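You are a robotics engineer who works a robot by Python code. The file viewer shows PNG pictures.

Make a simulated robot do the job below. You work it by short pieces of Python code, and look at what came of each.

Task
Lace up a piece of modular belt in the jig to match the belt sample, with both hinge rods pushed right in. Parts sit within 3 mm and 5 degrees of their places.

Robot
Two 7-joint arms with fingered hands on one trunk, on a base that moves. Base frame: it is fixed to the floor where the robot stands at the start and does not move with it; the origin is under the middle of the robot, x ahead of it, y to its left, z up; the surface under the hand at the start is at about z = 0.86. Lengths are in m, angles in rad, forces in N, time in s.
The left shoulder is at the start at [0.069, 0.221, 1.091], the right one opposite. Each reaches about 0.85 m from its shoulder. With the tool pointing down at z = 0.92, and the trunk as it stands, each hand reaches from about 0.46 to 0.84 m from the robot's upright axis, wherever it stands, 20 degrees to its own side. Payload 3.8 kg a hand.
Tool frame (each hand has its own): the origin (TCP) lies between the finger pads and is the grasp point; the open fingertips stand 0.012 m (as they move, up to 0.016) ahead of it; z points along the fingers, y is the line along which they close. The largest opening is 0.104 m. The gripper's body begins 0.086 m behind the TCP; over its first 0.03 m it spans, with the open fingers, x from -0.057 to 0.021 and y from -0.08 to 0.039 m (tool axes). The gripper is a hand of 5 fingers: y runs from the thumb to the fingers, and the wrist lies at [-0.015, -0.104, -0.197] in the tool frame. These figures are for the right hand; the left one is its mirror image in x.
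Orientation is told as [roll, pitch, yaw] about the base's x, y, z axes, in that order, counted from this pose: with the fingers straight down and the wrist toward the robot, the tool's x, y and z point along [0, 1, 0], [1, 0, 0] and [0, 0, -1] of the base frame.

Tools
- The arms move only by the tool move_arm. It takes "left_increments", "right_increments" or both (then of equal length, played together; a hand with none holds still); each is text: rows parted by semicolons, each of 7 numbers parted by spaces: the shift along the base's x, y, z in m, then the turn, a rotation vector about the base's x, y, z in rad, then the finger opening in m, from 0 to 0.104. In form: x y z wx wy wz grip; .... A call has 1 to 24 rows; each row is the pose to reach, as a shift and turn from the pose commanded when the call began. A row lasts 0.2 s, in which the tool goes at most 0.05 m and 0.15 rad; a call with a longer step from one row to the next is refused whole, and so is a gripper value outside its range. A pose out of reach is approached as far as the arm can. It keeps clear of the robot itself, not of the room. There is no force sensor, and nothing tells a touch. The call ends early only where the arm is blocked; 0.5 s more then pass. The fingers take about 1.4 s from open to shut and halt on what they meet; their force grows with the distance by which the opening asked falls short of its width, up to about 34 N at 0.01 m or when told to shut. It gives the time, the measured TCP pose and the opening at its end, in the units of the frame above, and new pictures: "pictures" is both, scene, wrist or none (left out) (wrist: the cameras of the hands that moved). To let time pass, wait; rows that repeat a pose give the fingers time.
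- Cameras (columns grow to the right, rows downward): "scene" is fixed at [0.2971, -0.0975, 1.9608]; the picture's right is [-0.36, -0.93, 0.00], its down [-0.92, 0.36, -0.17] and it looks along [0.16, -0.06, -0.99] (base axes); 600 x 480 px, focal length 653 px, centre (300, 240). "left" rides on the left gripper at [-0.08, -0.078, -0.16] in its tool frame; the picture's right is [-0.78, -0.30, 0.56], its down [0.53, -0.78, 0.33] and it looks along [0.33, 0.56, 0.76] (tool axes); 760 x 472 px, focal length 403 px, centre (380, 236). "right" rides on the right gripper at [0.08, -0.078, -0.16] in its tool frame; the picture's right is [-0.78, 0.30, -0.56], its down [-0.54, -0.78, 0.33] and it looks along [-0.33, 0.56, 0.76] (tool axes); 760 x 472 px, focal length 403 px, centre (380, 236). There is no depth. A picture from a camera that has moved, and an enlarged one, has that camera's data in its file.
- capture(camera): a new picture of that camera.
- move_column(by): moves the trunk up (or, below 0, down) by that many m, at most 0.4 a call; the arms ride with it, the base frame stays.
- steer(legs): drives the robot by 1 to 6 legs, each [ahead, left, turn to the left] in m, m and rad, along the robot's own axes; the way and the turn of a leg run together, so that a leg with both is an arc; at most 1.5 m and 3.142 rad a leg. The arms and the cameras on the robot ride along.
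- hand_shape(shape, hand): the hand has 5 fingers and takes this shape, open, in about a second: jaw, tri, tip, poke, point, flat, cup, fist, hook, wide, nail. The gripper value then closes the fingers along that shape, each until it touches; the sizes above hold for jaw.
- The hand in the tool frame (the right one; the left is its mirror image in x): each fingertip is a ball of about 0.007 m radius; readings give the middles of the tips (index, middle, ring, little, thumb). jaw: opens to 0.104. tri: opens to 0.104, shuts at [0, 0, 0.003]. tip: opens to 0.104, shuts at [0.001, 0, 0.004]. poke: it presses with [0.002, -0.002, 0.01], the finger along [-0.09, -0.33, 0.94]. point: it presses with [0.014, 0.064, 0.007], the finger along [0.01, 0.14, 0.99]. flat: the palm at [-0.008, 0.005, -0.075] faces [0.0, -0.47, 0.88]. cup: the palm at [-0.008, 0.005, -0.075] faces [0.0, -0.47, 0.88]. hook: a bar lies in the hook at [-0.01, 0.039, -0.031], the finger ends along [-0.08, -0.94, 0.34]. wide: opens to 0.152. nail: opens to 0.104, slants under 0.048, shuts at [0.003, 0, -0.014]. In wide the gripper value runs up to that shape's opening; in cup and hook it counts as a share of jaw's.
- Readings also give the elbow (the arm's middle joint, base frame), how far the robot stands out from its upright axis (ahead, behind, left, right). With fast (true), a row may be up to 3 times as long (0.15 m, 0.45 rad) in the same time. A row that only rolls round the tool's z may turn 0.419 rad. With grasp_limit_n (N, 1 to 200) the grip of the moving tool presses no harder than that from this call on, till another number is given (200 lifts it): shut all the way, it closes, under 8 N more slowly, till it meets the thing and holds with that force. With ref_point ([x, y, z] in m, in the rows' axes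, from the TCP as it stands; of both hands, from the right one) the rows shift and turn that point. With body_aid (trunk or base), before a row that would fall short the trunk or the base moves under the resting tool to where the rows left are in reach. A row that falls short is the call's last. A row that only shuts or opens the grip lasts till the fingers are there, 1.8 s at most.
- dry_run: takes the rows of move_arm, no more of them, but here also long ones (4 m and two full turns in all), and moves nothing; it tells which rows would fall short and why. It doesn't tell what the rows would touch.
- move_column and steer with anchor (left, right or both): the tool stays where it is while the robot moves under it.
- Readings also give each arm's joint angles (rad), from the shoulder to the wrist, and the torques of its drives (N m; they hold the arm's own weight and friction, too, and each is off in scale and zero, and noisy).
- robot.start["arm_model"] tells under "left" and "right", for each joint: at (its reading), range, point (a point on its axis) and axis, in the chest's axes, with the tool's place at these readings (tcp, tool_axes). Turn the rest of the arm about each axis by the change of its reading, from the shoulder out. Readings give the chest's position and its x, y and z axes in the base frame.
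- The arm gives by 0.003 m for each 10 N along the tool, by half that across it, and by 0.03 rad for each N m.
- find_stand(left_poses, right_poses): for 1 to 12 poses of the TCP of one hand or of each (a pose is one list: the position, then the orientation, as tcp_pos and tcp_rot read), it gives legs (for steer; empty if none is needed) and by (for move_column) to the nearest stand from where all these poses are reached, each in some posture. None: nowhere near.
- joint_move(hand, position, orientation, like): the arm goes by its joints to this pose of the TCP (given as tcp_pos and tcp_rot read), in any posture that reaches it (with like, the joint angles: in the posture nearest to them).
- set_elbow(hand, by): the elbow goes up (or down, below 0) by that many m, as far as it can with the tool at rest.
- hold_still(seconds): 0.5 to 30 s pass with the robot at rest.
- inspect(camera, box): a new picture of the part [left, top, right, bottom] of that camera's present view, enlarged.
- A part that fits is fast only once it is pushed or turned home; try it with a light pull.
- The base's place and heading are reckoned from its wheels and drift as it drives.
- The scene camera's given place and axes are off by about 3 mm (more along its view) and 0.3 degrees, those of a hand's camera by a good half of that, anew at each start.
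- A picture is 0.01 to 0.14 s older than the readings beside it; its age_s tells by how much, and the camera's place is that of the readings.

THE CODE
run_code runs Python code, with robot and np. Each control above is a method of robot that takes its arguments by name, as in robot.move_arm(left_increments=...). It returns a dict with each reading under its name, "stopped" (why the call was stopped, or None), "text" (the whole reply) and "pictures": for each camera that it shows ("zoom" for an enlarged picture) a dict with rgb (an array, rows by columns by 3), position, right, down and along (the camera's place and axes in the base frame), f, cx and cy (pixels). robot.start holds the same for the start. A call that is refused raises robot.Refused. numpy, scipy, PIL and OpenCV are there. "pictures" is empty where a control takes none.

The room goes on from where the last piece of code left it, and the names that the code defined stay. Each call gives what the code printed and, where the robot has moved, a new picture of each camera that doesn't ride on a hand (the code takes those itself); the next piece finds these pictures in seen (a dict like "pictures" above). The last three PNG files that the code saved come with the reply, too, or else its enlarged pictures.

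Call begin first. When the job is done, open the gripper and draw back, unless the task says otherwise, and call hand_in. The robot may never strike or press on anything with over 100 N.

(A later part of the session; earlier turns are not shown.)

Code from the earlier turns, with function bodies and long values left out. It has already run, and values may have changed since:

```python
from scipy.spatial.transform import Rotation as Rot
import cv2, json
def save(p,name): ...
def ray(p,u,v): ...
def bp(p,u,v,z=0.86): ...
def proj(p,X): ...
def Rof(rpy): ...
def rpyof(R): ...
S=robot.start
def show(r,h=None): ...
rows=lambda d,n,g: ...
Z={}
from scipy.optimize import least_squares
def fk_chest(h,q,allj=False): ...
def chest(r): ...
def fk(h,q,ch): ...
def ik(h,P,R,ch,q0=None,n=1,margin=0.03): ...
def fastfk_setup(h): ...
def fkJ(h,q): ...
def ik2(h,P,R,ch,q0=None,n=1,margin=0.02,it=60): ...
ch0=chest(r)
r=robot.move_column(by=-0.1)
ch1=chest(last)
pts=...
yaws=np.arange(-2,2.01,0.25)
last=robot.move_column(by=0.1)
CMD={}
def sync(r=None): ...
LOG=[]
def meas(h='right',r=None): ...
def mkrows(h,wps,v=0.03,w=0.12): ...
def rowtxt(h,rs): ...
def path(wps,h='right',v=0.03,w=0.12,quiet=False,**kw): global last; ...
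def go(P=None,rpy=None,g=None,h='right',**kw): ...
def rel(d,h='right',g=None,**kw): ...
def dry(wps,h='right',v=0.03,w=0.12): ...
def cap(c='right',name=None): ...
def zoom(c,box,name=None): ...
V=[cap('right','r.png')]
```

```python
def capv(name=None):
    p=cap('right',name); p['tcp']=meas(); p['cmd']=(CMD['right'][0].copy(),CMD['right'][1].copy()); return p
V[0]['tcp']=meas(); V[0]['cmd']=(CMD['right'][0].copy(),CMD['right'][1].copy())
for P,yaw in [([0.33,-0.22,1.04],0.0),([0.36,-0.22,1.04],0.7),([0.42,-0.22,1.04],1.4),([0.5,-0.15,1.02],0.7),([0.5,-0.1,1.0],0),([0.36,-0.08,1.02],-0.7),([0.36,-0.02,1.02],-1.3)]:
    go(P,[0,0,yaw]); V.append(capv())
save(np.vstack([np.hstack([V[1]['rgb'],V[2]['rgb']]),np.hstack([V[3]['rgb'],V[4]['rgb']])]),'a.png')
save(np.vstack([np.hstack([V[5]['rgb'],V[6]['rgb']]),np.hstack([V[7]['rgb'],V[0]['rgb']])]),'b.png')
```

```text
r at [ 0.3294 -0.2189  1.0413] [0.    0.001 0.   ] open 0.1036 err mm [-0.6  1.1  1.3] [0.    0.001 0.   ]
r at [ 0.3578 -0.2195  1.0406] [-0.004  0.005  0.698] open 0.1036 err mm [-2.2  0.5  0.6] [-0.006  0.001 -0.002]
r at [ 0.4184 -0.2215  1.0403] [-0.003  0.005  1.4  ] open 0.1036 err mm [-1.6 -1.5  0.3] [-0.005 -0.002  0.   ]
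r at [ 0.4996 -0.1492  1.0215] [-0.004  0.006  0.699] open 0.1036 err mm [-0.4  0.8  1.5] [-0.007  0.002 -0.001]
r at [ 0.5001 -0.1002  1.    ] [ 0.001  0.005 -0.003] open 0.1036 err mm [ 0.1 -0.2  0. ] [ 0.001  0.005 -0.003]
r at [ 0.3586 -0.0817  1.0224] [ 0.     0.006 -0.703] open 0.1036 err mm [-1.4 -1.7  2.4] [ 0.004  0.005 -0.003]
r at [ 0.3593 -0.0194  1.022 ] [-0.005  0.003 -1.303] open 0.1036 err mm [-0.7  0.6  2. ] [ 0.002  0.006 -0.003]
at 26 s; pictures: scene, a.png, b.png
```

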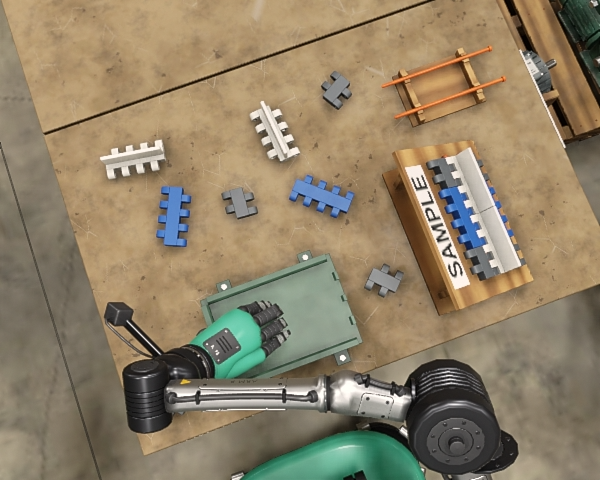

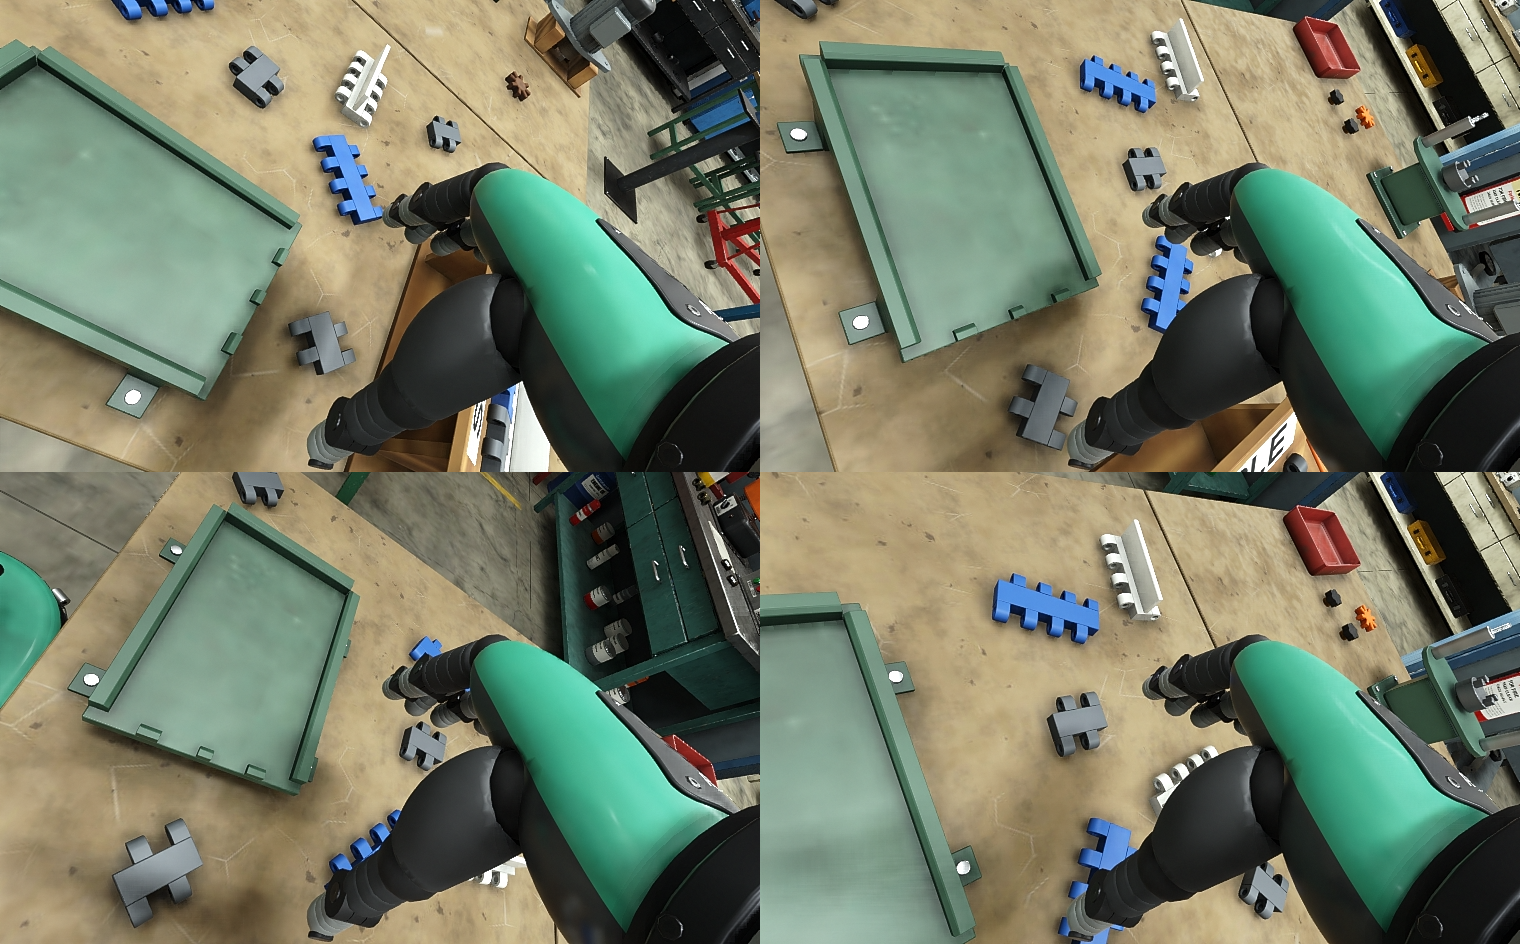

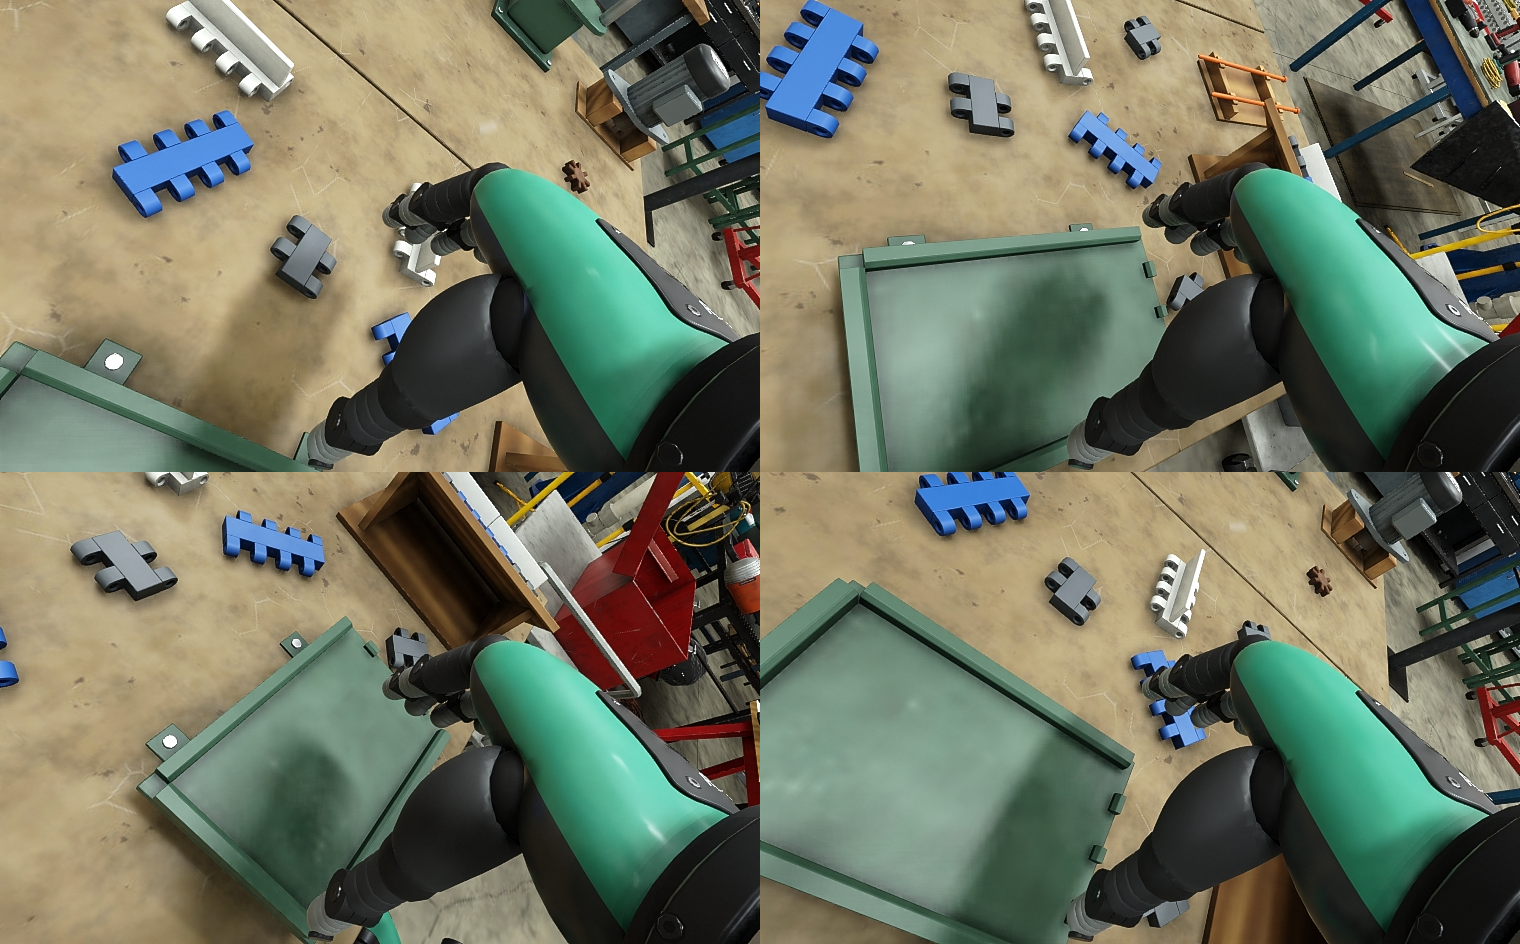

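```python
path([([0.34,-0.2,1.1],Rof([0,0,0]),None),([0.30,-0.5,1.15],None,None),([0.22,-0.6,1.15],None,None)])
def mosaic(x0=60,y0=30,x1=560,y1=430,k=4):
    W,H=600//k,480//k
    nx=int(np.ceil((x1-x0)/W)); ny=int(np.ceil((y1-y0)/H))
    x0=min(x0,600-nx*W); y0=min(y0,480-ny*H)
    img=np.zeros((ny*480,nx*600,3),np.uint8); ref=None
    for j in range(ny):
        for i in range(nx):
            p=zoom('scene',[x0+i*W,y0+j*H,x0+(i+1)*W,y0+(j+1)*H])
            if ref is None: ref=dict(p)
            assert abs(p['cx']+600*i-ref['cx'])<0.6 and abs(p['cy']+480*j-ref['cy'])<0.6,(p['cx'],p['cy'],ref['cx'],ref['cy'],i,j)
            img[j*480:(j+1)*480,i*600:(i+1)*600]=p['rgb']
    ref['rgb']=img; return ref
M0=mosaic()
print({k:v for k,v in M0.items() if k!='rgb'},M0['rgb'].shape)
save(cv2.resize(M0['rgb'],None,fx=0.6,fy=0.6,interpolation=cv2.INTER_AREA),'a.png')
```

```text
r at [ 0.2185 -0.5998  1.15  ] [-0.001  0.004  0.   ] open 0.1036 err mm [-1.5  0.2  0. ] [-0.001  0.004  0.   ]
{'position': array([ 0.2971, -0.0975,  1.9608]), 'right': array([-0.3641, -0.9313,  0.    ]), 'down': array([-0.9179,  0.3589, -0.1695]), 'along': array([ 0.1579, -0.0617, -0.9855]), 'f': 2613.7, 'cx': 1200.0, 'cy': 960.0, 'age_s': 0.021} (1920, 2400, 3)
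at 32 s; pictures: scene, a.png
```

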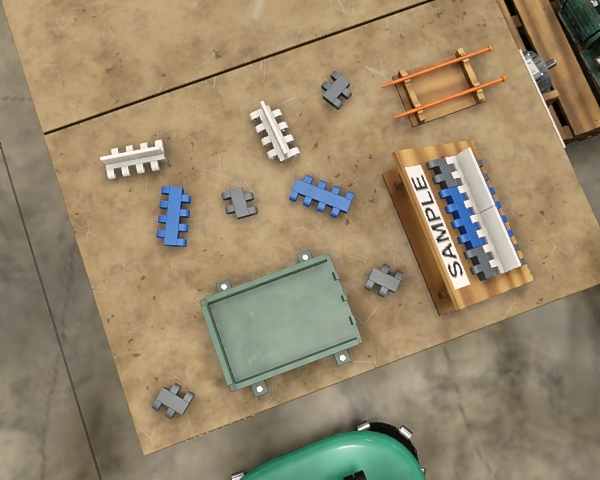

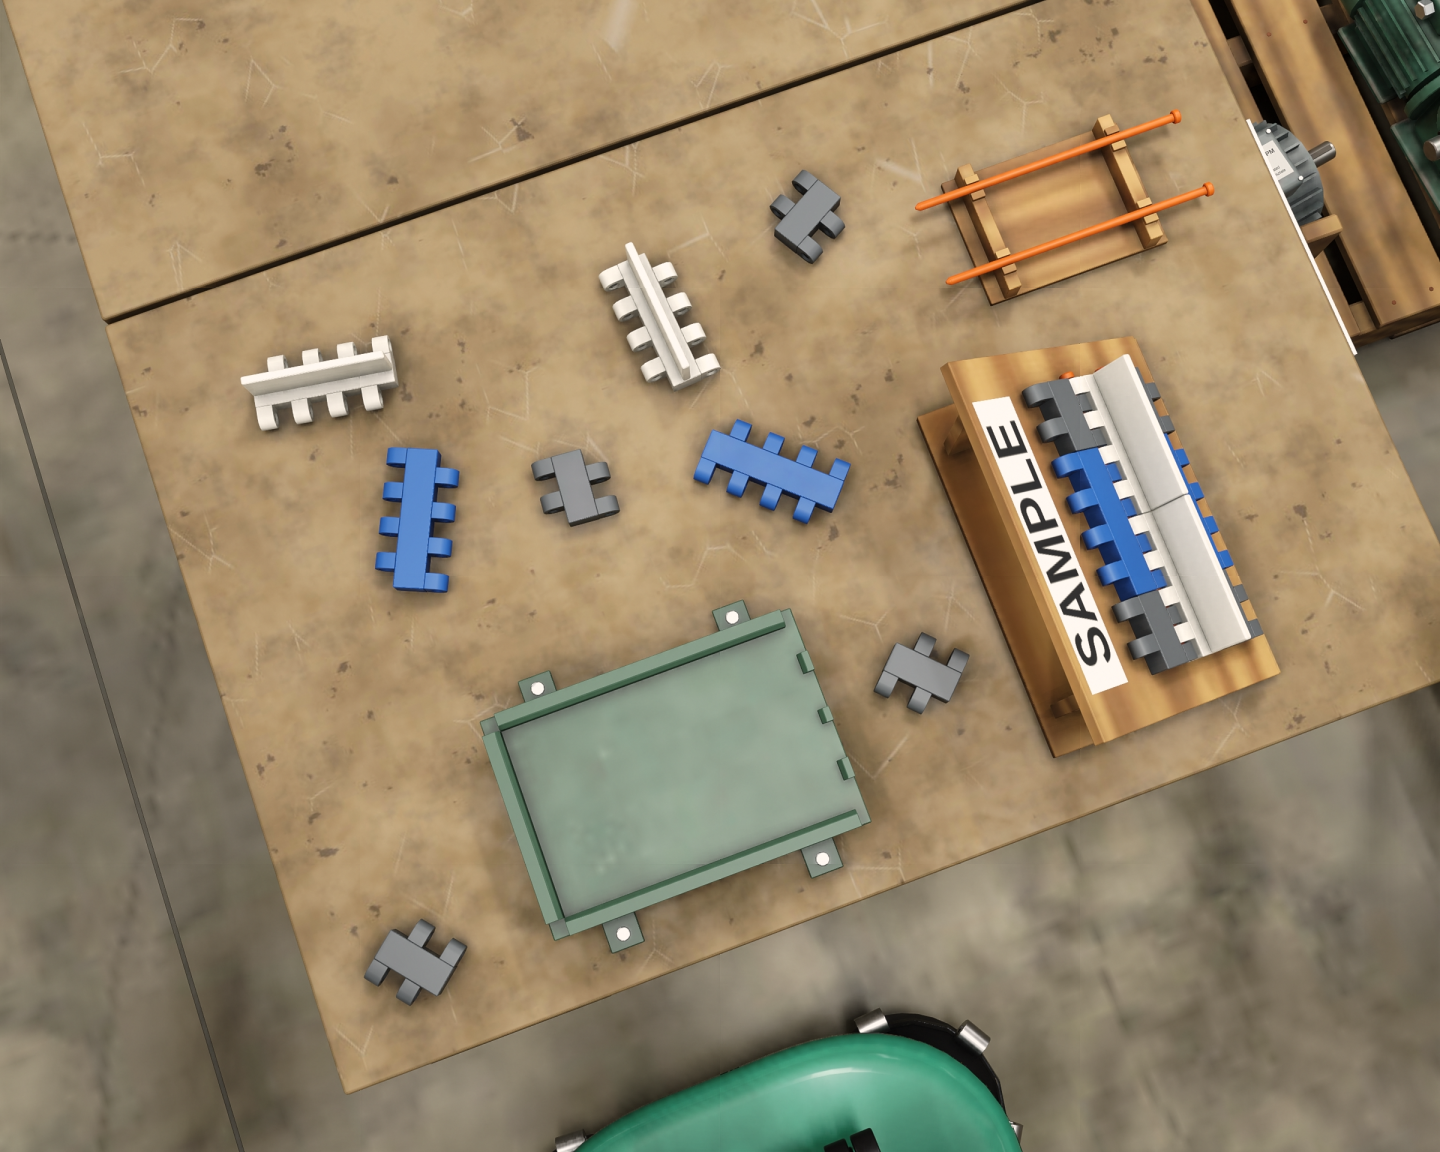

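```python
ZT=0.86
def rect(p,x0,x1,y0,y1,z,res=0.001,interp=cv2.INTER_LINEAR,img=None):
    # picture up = +x, right = -y
    xs=x1-(np.arange(int(round((x1-x0)/res)))+0.5)*res; ys=y1-(np.arange(int(round((y1-y0)/res)))+0.5)*res
    X=np.stack(np.broadcast_arrays(xs[:,None],ys[None,:],z),-1)
    uv=(proj(p,X)-0.5).astype(np.float32)
    behind=((X-p['position'])@p['along'])<0.02; uv[behind]=-10
    return cv2.remap(p['rgb'] if img is None else img,uv[...,0],uv[...,1],interp)
def tmask(im):
    hsv=cv2.cvtColor(cv2.GaussianBlur(im,(0,0),1),cv2.COLOR_RGB2HSV)
    m=((hsv[...,0]>=10)&(hsv[...,0]<=28)&(hsv[...,1]>45)&(hsv[...,1]<150)&(hsv[...,2]>60)).astype(np.uint8)
    return cv2.morphologyEx(m,cv2.MORPH_CLOSE,np.ones((5,5),np.uint8))
def hp(im):
    g=np.log(im.astype(np.float32).mean(2)+10); return cv2.GaussianBlur(g,(0,0),1.0)-cv2.GaussianBlur(g,(0,0),5)
BOX=(0.2,0.8,-0.36,0.2)
def match(p,ref,z,box=BOX,sr=14,ps=20,res=0.001,thr=0.6,step=16):
    x0,x1,y0,y1=box
    A=rect(ref,*box,z,res,img=ref.setdefault('blur',cv2.GaussianBlur(ref['rgb'],(0,0),1.0))); B=rect(p,*box,z,res)
    ma,mb=tmask(A),tmask(B); a,b=hp(A),hp(B); out=[]
    for i in range(ps+sr,A.shape[0]-ps-sr,step):
        for j in range(ps+sr,A.shape[1]-ps-sr,step):
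            e=5
            if mb[i-ps-e:i+ps+e,j-ps-e:j+ps+e].min()==0 or ma[i-ps-e:i+ps+e,j-ps-e:j+ps+e].min()==0: continue
            c=cv2.matchTemplate(a[i-ps-sr:i+ps+sr,j-ps-sr:j+ps+sr],b[i-ps:i+ps,j-ps:j+ps],cv2.TM_CCOEFF_NORMED)
            _,mx,_,(u,v)=cv2.minMaxLoc(c)
            if mx<thr or u in(0,2*sr) or v in(0,2*sr): continue
            cu=c[v,u-1]-2*c[v,u]+c[v,u+1]; cv_=c[v-1,u]-2*c[v,u]+c[v+1,u]
            du=0.5*(c[v,u-1]-c[v,u+1])/cu; dv=0.5*(c[v-1,u]-c[v+1,u])/cv_
            Xb=np.array([x1-i*res,y1-j*res,z]); Xa=Xb-np.array([(v+dv-sr)*res,(u+du-sr)*res,0])
            out.append(np.r_[proj(p,Xb),proj(ref,Xa),mx,Xa[:2]-Xb[:2]])
    return np.array(out).reshape(-1,7)
MM=[match(p,M0,ZT) for p in V]
for m in MM: print(len(m),np.median(m[:,5:],0).round(4),m[:,5:].std(0).round(4),m[:,4].mean().round(2))
for p in V[:3]:
    P,R=p['tcp']; print((R.T@(p['position']-P)).round(4),(R.T@np.array([p['right'],p['down'],p['along']]).T).T.round(4).tolist(),p['f'])
```

```text
83 [-0.0073 -0.0011] [0.0003 0.0002] 0.91
85 [-0.0064 -0.0023] [0.0005 0.0004] 0.93
75 [-0.0089 -0.0021] [0.0004 0.0003] 0.94
105 [-0.0102 -0.0024] [0.0003 0.0006] 0.93
116 [-0.0088 -0.0015] [0.0003 0.0004] 0.94
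89 [-0.007  -0.0018] [0.0002 0.0003] 0.94
71 [-0.0052 -0.0023] [0.0002 0.0002] 0.96
51 [-0.0058 -0.0036] [0.0001 0.0004] 0.94
[ 0.0806 -0.0781 -0.1593] [[-0.776, 0.2951, -0.5574], [-0.5348, -0.7764, 0.3334], [-0.3344, 0.5569, 0.7604]] 402.7
[ 0.0805 -0.0754 -0.1592] [[-0.7774, 0.2943, -0.556], [-0.5329, -0.7778, 0.3334], [-0.3343, 0.5555, 0.7614]] 402.7
[ 0.0784 -0.0754 -0.1611] [[-0.7764, 0.2969, -0.5559], [-0.5347, -0.7772, 0.3319], [-0.3335, 0.5549, 0.7622]] 402.7
at 32 s; pictures: none, as the robot has not moved
```

```python
def camR(p): return np.array([p['right'],p['down'],p['along']]).T
def ortho(R): u,s,vt=np.linalg.svd(R); return u@vt
def setcam(p,pos,R):
    q=dict(p); q['position']=np.array(pos); q['right'],q['down'],q['along']=R.T; return q
rv2=lambda v:cv2.Rodrigues(np.asarray(v,float))[0]
HE_t=np.array([0.08,-0.078,-0.16]); HE_R=ortho(np.mean([p['tcp'][1].T@camR(p) for p in V],0))
print('nominal t',np.mean([p['tcp'][1].T@(p['position']-p['tcp'][0]) for p in V],0))
def tcp_prior(p):
    R2=ortho(camR(p))@HE_R.T; R=ortho(R2+p['tcp'][1]); P=0.5*(p['tcp'][0]+p['position']-R@HE_t); return P,R
def bpv(p,uv,z):
    d=p['along']+np.outer((uv[:,0]-p['cx'])/p['f'],p['right'])+np.outer((uv[:,1]-p['cy'])/p['f'],p['down'])
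    return p['position']+d*((z-p['position'][2])/d[:,2])[:,None]
def bundle(V,MM):
    pri=[tcp_prior(p) for p in V]; Rs0=ortho(camR(M0))
    def unpack(x):
        sc=setcam(M0,M0['position']+x[:3],rv2(x[3:6])@Rs0); ht=HE_t+x[6:9]; hR=HE_R@rv2(x[9:12]); z=0.86+x[12]; cams=[];T=[]
        for i,p in enumerate(V):
            d=x[13+6*i:19+6*i]; P=pri[i][0]+d[:3]; R=rv2(d[3:])@pri[i][1]; cams.append(setcam(p,P+R@ht,R@hR)); T.append((P,R))
        return sc,ht,hR,z,cams,T
    def f(x):
        sc,ht,hR,z,cams,T=unpack(x); r=[x[:3]/0.004,x[3:6]/0.005,x[6:9]/0.0018,x[9:12]/0.003,[x[12]/0.005]]
        for i,(c,m) in enumerate(zip(cams,MM)):
            d=x[13+6*i:19+6*i]; r+=[d[:3]/0.0007,d[3:]/0.0015]
            r.append((proj(c,bpv(sc,m[:,2:4],z))-m[:,:2]).ravel()/0.4)
        return np.concatenate(r)
    s=least_squares(f,np.zeros(13+6*len(V)),loss='soft_l1',f_scale=2,x_scale=0.001)
    cov=np.linalg.inv(s.jac.T@s.jac)
    print('x mm/mrad',(s.x[:13]*1e3).round(2)); print('sd',(np.sqrt(np.diag(cov))[:13]*1e3).round(2)); print('rms',np.sqrt(np.mean(s.fun**2))*0.4)
    print((s.x[13:].reshape(-1,6)*1e3).round(1))
    return unpack(s.x)
SC,ht,hR,ZT,VC,VT=bundle(V,MM)
for p,T in zip(V,VT): print('true-cmd',((T[0]-p['cmd'][0])*1e3).round(1),(Rot.from_matrix(T[1]@p['cmd'][1].T).as_rotvec()*1e3).round(1))
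```

```text
nominal t [ 0.08029871 -0.07698662 -0.15971656]
x mm/mrad [ 0.83  1.26 -2.39  1.87 -5.45  0.01  1.21 -0.21 -0.5   0.82 -2.31  1.56
 -0.13]
sd [1.91 2.04 2.53 1.84 1.72 2.09 0.51 0.56 1.61 1.3  0.96 1.68 1.95]
rms 0.11027772080736109
[[-0.6  0.4 -0.3  0.6  0.4  0.2]
 [ 0.  -0.3 -0.1 -0.9 -1.1 -0.3]
 [ 0.5 -0.  -0.1 -0.2  0.4 -0.4]
 [-0.2 -0.2  0.8  0.1  0.3  1.4]
 [-0.1  0.1 -0.7  0.4  2.1 -0.6]
 [ 0.2 -0.   0.4 -0.4 -0.2 -0.1]
 [ 0.3  0.   0.  -0.6 -0.1 -0.4]
 [-0.1  0.   0.1 -0.2  0.2  0.3]]
true-cmd [ 0.6 -1.4 -0. ] [-1.4  2.2 -1.7]
true-cmd [0.7 1.1 0.7] [-0.1  0.2 -1.1]
true-cmd [-0.3  0.7  1. ] [-6.8  2.8 -2.1]
true-cmd [-0.7 -1.2  1. ] [-5.1 -1.8  1.6]
true-cmd [-0.4  1.1  0.3] [-6.8  3.7 -1.6]
true-cmd [1.1 0.4 0.4] [-0.1  4.3 -3. ]
true-cmd [-0.5 -1.1  2.3] [ 2.3  4.9 -3.5]
true-cmd [0.1 1.  1.9] [ 1.6  4.9 -2.4]
at 32 s; pictures: none, as the robot has not moved
```

```python
def locate(p,box=BOX,verbose=True):
    """true pose of a wrist picture from the table texture"""
    P,R=tcp_prior(p); c=setcam(p,P+R@ht,R@hR)
    for it,sr in enumerate((12,4)):
        m=match(c,SC,ZT,box=box,sr=sr,step=14,ps=16)
        if len(m)<4: print('few matches',len(m)); return c,(P,R)
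        X=bpv(SC,m[:,2:4],ZT)
        def f(d):
            R2=rv2(d[3:])@R; cc=setcam(p,P+d[:3]+R2@ht,R2@hR)
            return np.r_[d[:3]/PRI_P,d[3:]/PRI_R,(proj(cc,X)-m[:,:2]).ravel()/0.4]
        s=least_squares(f,np.zeros(6),loss='soft_l1',x_scale=0.001); d=s.x; R2=rv2(d[3:])@R; c=setcam(p,P+d[:3]+R2@ht,R2@hR)
    T=(P+d[:3],R2); c['true']=T
    if verbose: print('loc n',len(m),'rms',round(float(np.sqrt(np.mean(s.fun[6:]**2))*0.4),2),'d',(d*1e3).round(1),'true-cmd',((T[0]-p['cmd'][0])*1e3).round(1),(Rot.from_matrix(R2@p['cmd'][1].T).as_rotvec()*1e3).round(1))
    return c,T
PRI_P,PRI_R=0.0012,0.002
def look(name=None,**kw):
    c,T=locate(capv(name),**kw); return c
def zoomc(c,box,name=None,cam='right'):
    z=zoom(cam,box,name); return setcam(z,c['position'],camR(c))
path([([0.30,-0.5,1.15],None,None),([0.34,-0.22,1.1],None,None),([0.40,-0.19,1.0],Rof([0,0,1.2]),None)])
cA=look('r.png')
zA=zoomc(cA,[0,150,400,400],'a.png')
zA2=zoomc(cA,[50,0,400,220],'b.png')
```

```text
r at [ 0.4    -0.19    1.0027] [-0.003  0.002  1.2  ] open 0.1036 err mm [0.  0.  2.7] [-0.003 -0.002  0.   ]
Traceback (most recent call last):
  File "code14", line 22, in <module>
    cA=look('r.png')
  File "code14", line 18, in look
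    c,T=locate(capv(name),**kw); return c
        ~~~~~~^^^^^^^^^^^^^^^^^
  File "code14", line 6, in locate
    m=match(c,SC,ZT,box=box,sr=sr,step=14,ps=16)
  File "code12", line 24, in match
    if mb[i-ps-e:i+ps+e,j-ps-e:j+ps+e].min()==0 or ma[i-ps-e:i+ps+e,j-ps-e:j+ps+e].min()==0: continue
       ~~~~~~~~~~~~~~~~~~~~~~~~~~~~~~~~~~~^^
ValueError: zero-size array to reduction operation minimum which has no identity
at 38 s; pictures: scene, r.png
```

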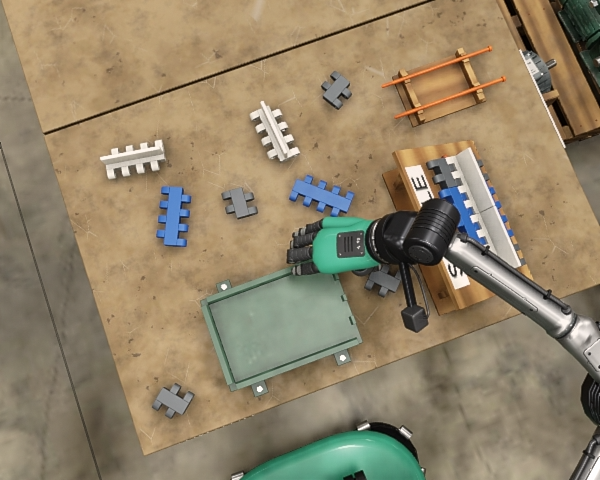

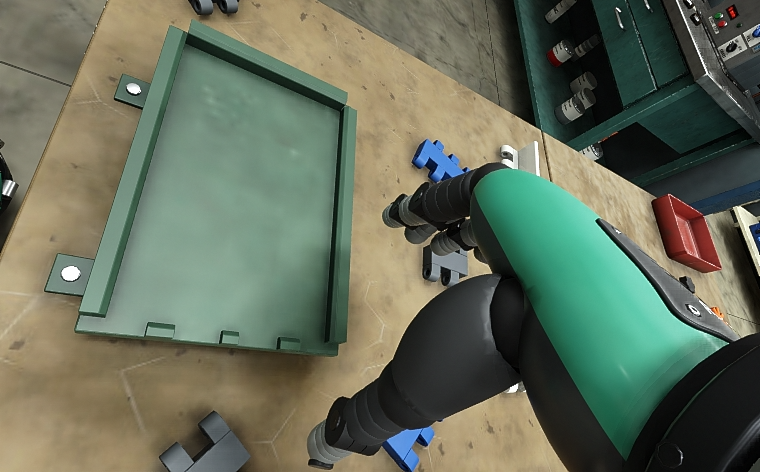

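```python
def match(p,ref,z,box=BOX,sr=14,ps=20,res=0.001,thr=0.7,step=16):
    x0,x1,y0,y1=box
    if 'blur' not in ref: ref['blur']=cv2.GaussianBlur(ref['rgb'],(0,0),1.0)
    A=rect(ref,*box,z,res,img=ref['blur']); B=rect(p,*box,z,res)
    ma,mb=tmask(A),tmask(B); a,b=hp(A),hp(B); out=[]; e=4; bd=ps+max(sr,e)
    for i in range(bd,A.shape[0]-bd,step):
        for j in range(bd,A.shape[1]-bd,step):
            if mb[i-ps-e:i+ps+e,j-ps-e:j+ps+e].min()==0 or ma[i-ps-e:i+ps+e,j-ps-e:j+ps+e].min()==0: continue
            c=cv2.matchTemplate(a[i-ps-sr:i+ps+sr,j-ps-sr:j+ps+sr],b[i-ps:i+ps,j-ps:j+ps],cv2.TM_CCOEFF_NORMED)
            _,mx,_,(u,v)=cv2.minMaxLoc(c)
            if mx<thr or u in(0,2*sr) or v in(0,2*sr): continue
            cu=c[v,u-1]-2*c[v,u]+c[v,u+1]; cv_=c[v-1,u]-2*c[v,u]+c[v+1,u]
            du=0.5*(c[v,u-1]-c[v,u+1])/cu; dv=0.5*(c[v-1,u]-c[v+1,u])/cv_
            Xb=np.array([x1-i*res,y1-j*res,z]); Xa=Xb-np.array([(v+dv-sr)*res,(u+du-sr)*res,0])
            out.append(np.r_[proj(p,Xb),proj(ref,Xa),mx,Xa[:2]-Xb[:2]])
    return np.array(out).reshape(-1,7)
cA=look()
zA=zoomc(cA,[60,220,360,406],'a.png')
zA2=zoomc(cA,[120,0,380,161],'b.png')
def crop(p,box,k=3,name=None,grid=None):
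    x0,y0,x1,y1=[int(b) for b in box]; im=cv2.resize(p['rgb'][y0:y1,x0:x1],None,fx=k,fy=k,interpolation=cv2.INTER_CUBIC)
    q=dict(p); q.pop('blur',None); q.update(rgb=im,f=p['f']*k,cx=(p['cx']-x0)*k,cy=(p['cy']-y0)*k)
    if name: save(q,name)
    return q
sJ=crop(SC,[780,980,1480,1600],2,'c.png')
```

```text
loc n 174 rms 0.12 d [-0.3 -0.2 -0.6 -1.4  2.1 -0.2] true-cmd [-0.1  0.8  1. ] [-5.5  0.2  1. ]
at 38 s; pictures: a.png, b.png, c.png
```

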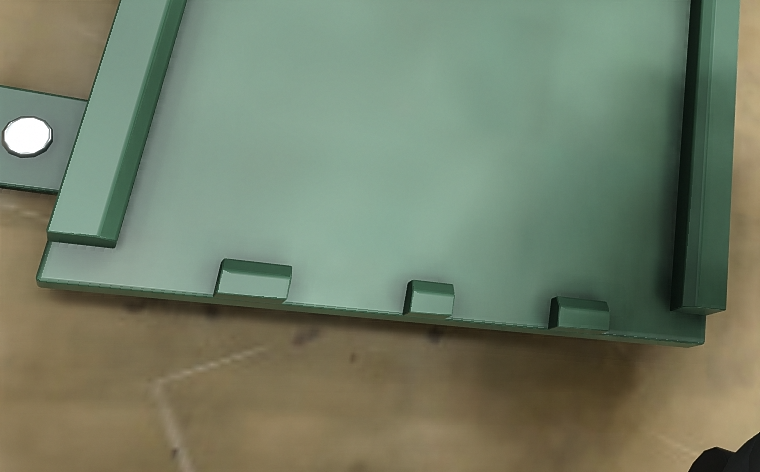

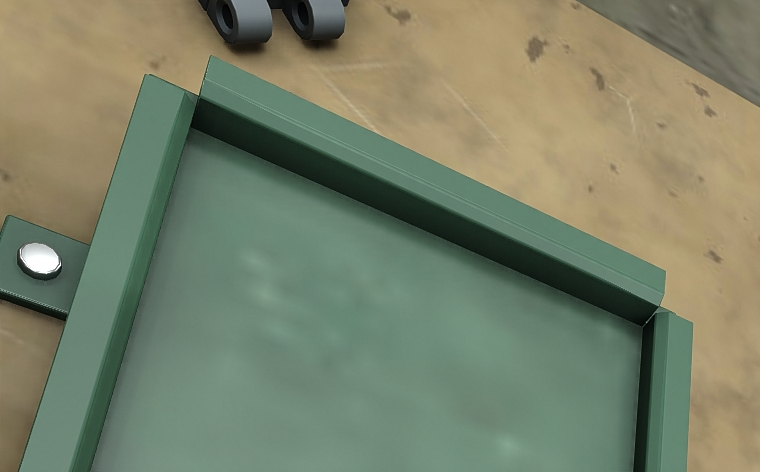

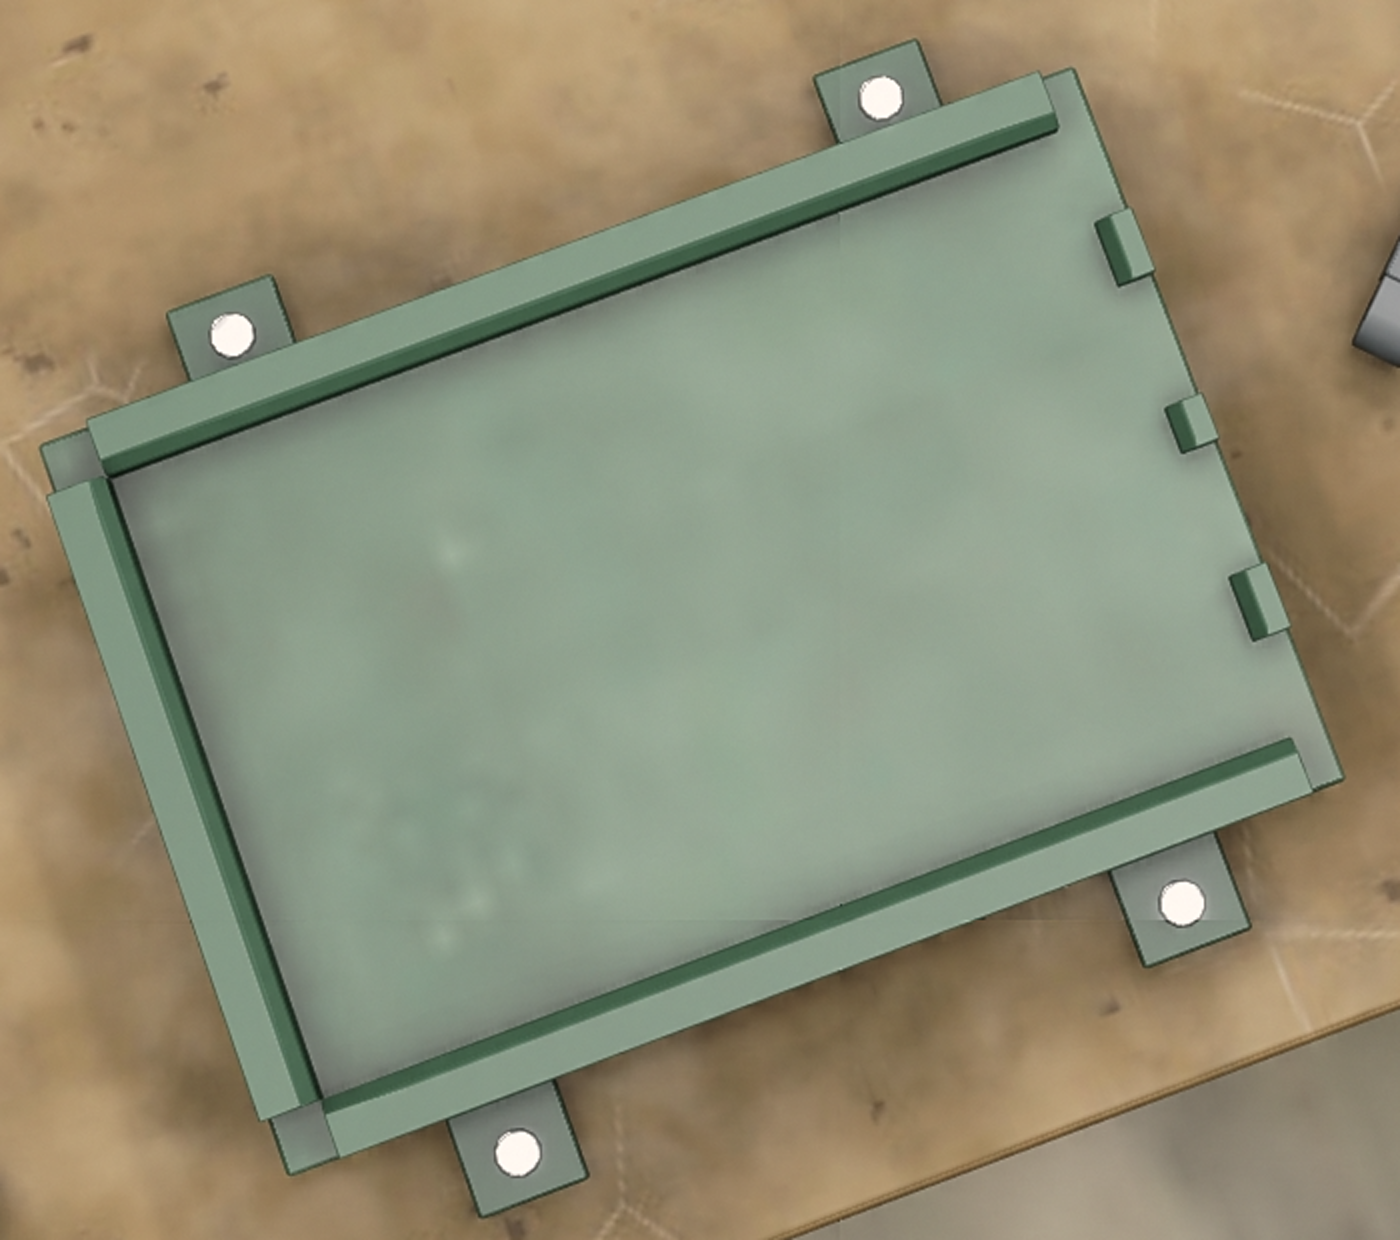

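```python
def tri(*obs):
    A=np.zeros((3,3)); b=np.zeros(3); rs=[]
    for p,u,v in obs:
        o,d=ray(p,u,v); M=np.eye(3)-np.outer(d,d); A+=M; b+=M@o; rs.append((o,M))
    X=np.linalg.solve(A,b); return X,max(np.linalg.norm(M@(X-o)) for o,M in rs)
T={}
for n,(p,a,b) in dict(fl_near=(zA,(37,282),(1343,778)),fl_far=(zA,(704,343),(1074,69)),nw_top_out=(zA,(48,233),(1311,791)),nw_top_in=(zA,(98,237),(1297,752)),nw_ch=(zA,(117,241),(1291,738)),nw_bot=(zA,(115,247),(1290,738)),
  fw_top_out=(zA,(726,310),(1039,71)),fw_top_in=(zA,(697,308),(1054,113)),fw_bot=(zA,(671,308),(1058,130)),s1_o1=(zA,(218,293),(1289,628)),s1_o2=(zA,(288,297),(1265,563)),s1_i1=(zA,(222,271),(1268,636)),s1_c1=(zA,(222,259),(1254,640)),s1_c2=(zA,(292,265),(1229,576)),
  s2_c1=(zA,(409,280),(1183,452)),s2_c2=(zA,(454,284),(1165,407)),s3_c1=(zA,(554,296),(1120,285)),s3_c2=(zA,(608,301),(1095,223)),
  in_near=(zA2,(191,126),(324,1099)),in_far=(zA2,(644,326),(114,479)),ew_near=(zA2,(210,56),(260,1120)),ew_far=(zA2,(665,271),(48,497)),nw_top2=(zA2,(147,74),(339,1156)),fw_top2=(zA2,(693,322),(88,419))).items():
    X,e=tri((p,*a),(sJ,*b)); T[n]=X; print(f'{n:11s}',(X*1e3).round(1),round(e*1e3,2))
print(ZT)
```

```text
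fl_near     [ 281.7 -194.1  896.2] 0.21
fl_far      [ 434.8 -197.   900.2] 0.05
nw_top_out  [ 281.8 -186.2  908. ] 0.22
nw_top_in   [ 290.1 -186.3  909.7] 0.06
nw_ch       [ 293.2 -186.4  907.8] 0.13
nw_bot      [ 293.2 -186.7  902.3] 0.04
fw_top_out  [ 435.6 -189.2  910.6] 0.05
fw_top_in   [ 426.7 -189.1  910.2] 0.32
fw_bot      [ 423.9 -188.8  901.1] 0.39
s1_o1       [ 313.6 -194.6  904.3] 0.22
s1_o2       [ 327.2 -194.7  907.4] 0.09
s1_i1       [ 313.5 -190.   904.8] 0.09
s1_c1       [ 313.5 -187.2  902.9] 0.26
s1_c2       [ 327.3 -187.3  904.1] 0.11
s2_c1       [ 353.6 -188.   902.3] 0.35
s2_c2       [ 363.5 -188.   904. ] 0.01
s3_c1       [ 389.7 -188.7  902.7] 0.32
s3_c2       [ 403.3 -188.8  905. ] 0.09
in_near     [297.4  17.9 900.4] 0.05
in_far      [427.5  14.8 901.3] 0.03
ew_near     [297.8  29.6 913.4] 0.28
ew_far      [427.4  26.9 913.8] 0.0
nw_top2     [285.9  17.9 910.9] 0.13
fw_top2     [439.3  14.5 911.3] 0.22
0.8598743787793991
at 38 s; pictures: none, as the robot has not moved
```

```python
path([([0.47,-0.17,0.99],Rof([0,0,0.6]),None),([0.53,-0.14,0.97],Rof([0,0,0.3]),None)])
cB=look('r.png')
def zat(c,X,half=60,name=None,cam='right'):
    u,v=proj(c,X); W,H=(760,472) if cam!='scene' else (600,480); hh=half*H/W
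    u=np.clip(u,half,W-half); v=np.clip(v,hh,H-hh)
    return zoomc(c,[u-half,v-hh,u+half,v+hh],name,cam)
zg=zat(cB,[0.573,-0.093,0.87],80,'a.png')
zb=zat(cB,[0.6,0.008,0.87],100,'b.png')
```

```text
r at [ 0.5297 -0.1381  0.9715] [-0.005  0.006  0.296] open 0.1036 err mm [-0.3  1.9  1.5] [-0.007  0.004 -0.004]
loc n 157 rms 0.25 d [-0.8 -0.5 -0.1 -0.5  0.3 -1. ] true-cmd [-0.3  1.2  0.7] [-8.   4.9 -4.3]
at 40 s; pictures: scene, r.png, a.png, b.png
```

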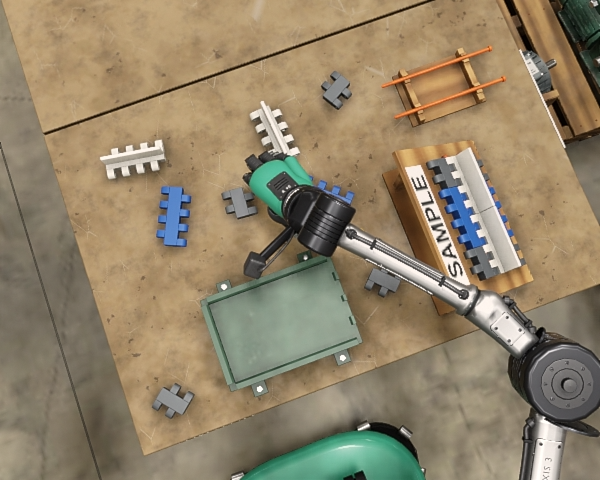

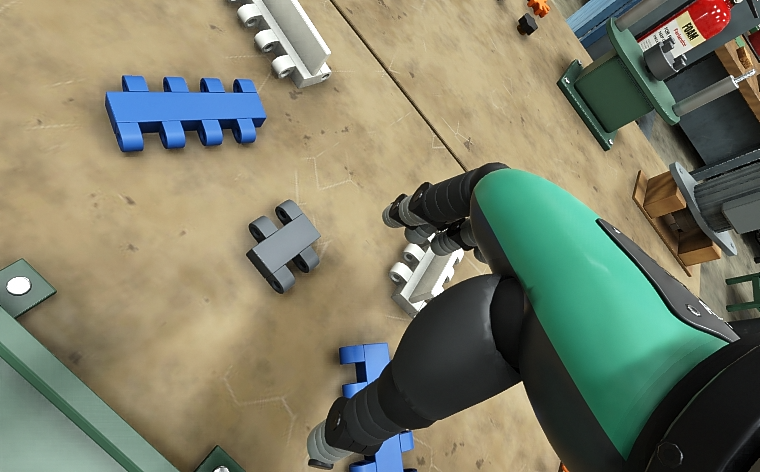

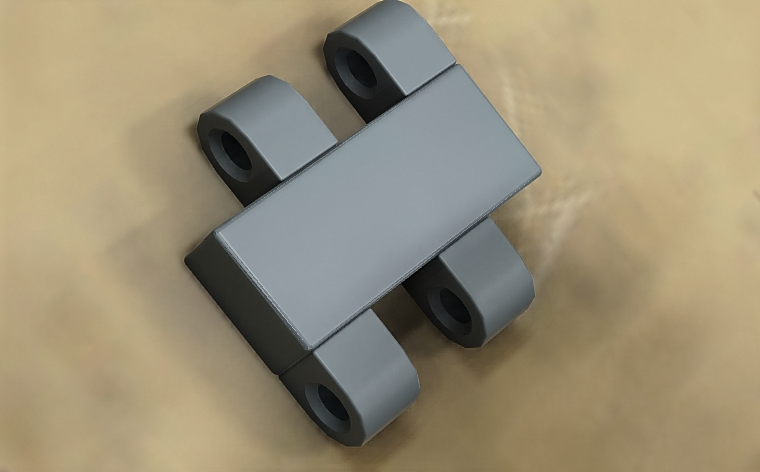

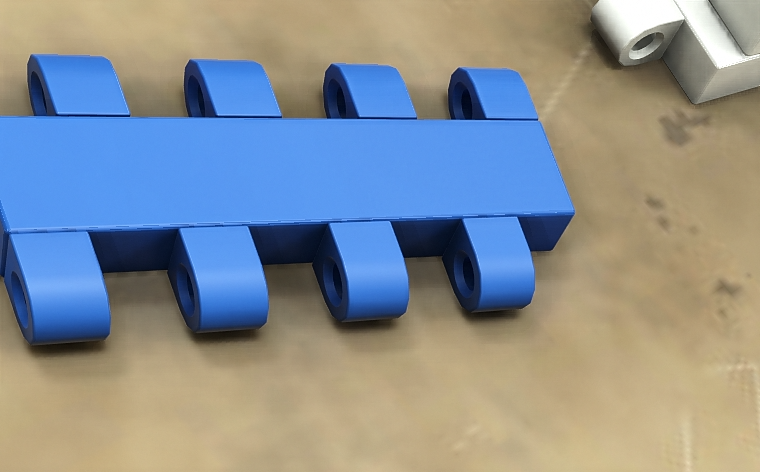

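```python
def sc(p): return setcam(p,SC['position'],camR(SC))
zz=sc(Z['g2']); G=[]
for a,b in [((216,233),(283,328)),((310,351),(357,308)),((457,62),(237,167)),((543,173),(312,145))]:
    X,e=tri((zg,*a),(zz,*b)); G.append(X); print((X*1e3).round(1),round(e*1e3,2))
G=np.array(G); print('w',np.linalg.norm(G[0]-G[1]),np.linalg.norm(G[2]-G[3]),'L',np.linalg.norm(G[0]-G[2]),np.linalg.norm(G[1]-G[3]))
ax=(G[2]+G[3]-G[0]-G[1]); ax[2]=0; ax/=np.linalg.norm(ax); lat=np.cross([0,0,1],ax); C=G.mean(0)
def onplane(p,u,v,X0,n):
    o,d=ray(p,u,v); return o+d*((X0-o)@n)/(d@n)
for nm,(u,v) in dict(hole=(328,406),csk1=(309,385),csk2=(348,429),bot1=(184,261),bot2=(277,376),tip=(361,446),top=(352,400)).items():
    X=onplane(zg,u,v,G[1],ax)-C; print(nm,round(X@lat*1e3,1),round((X[2]+C[2]-ZT)*1e3,1))
# rectified at the top
ims=[]
for n,(x,y) in dict(g2=(0.573,-0.093),b1=(0.535,-0.228),g3=(0.365,-0.27)).items():
    im=rect(sc(Z[n]),x-0.06,x+0.06,y-0.06,y+0.06,0.874,0.00025); ims.append(im)
save(np.hstack(ims),'a.png')
```

```text
[552.5 -76.9 873.6] 0.04
[550.3 -98.2 873.6] 0.21
[600.6 -81.1 875.8] 0.01
[ 599.2 -103.1  874.6] 0.09
w 0.021465112809581195 0.022104736882244187 L 0.04833477900134998 0.049105875353124086
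hole -18.6 6.9
csk1 -14.5 6.4
csk2 -23.0 7.3
bot1 11.0 -0.3
bot2 -10.7 -0.3
tip -26.1 7.1
top -19.7 14.4
at 40 s; pictures: a.png
```

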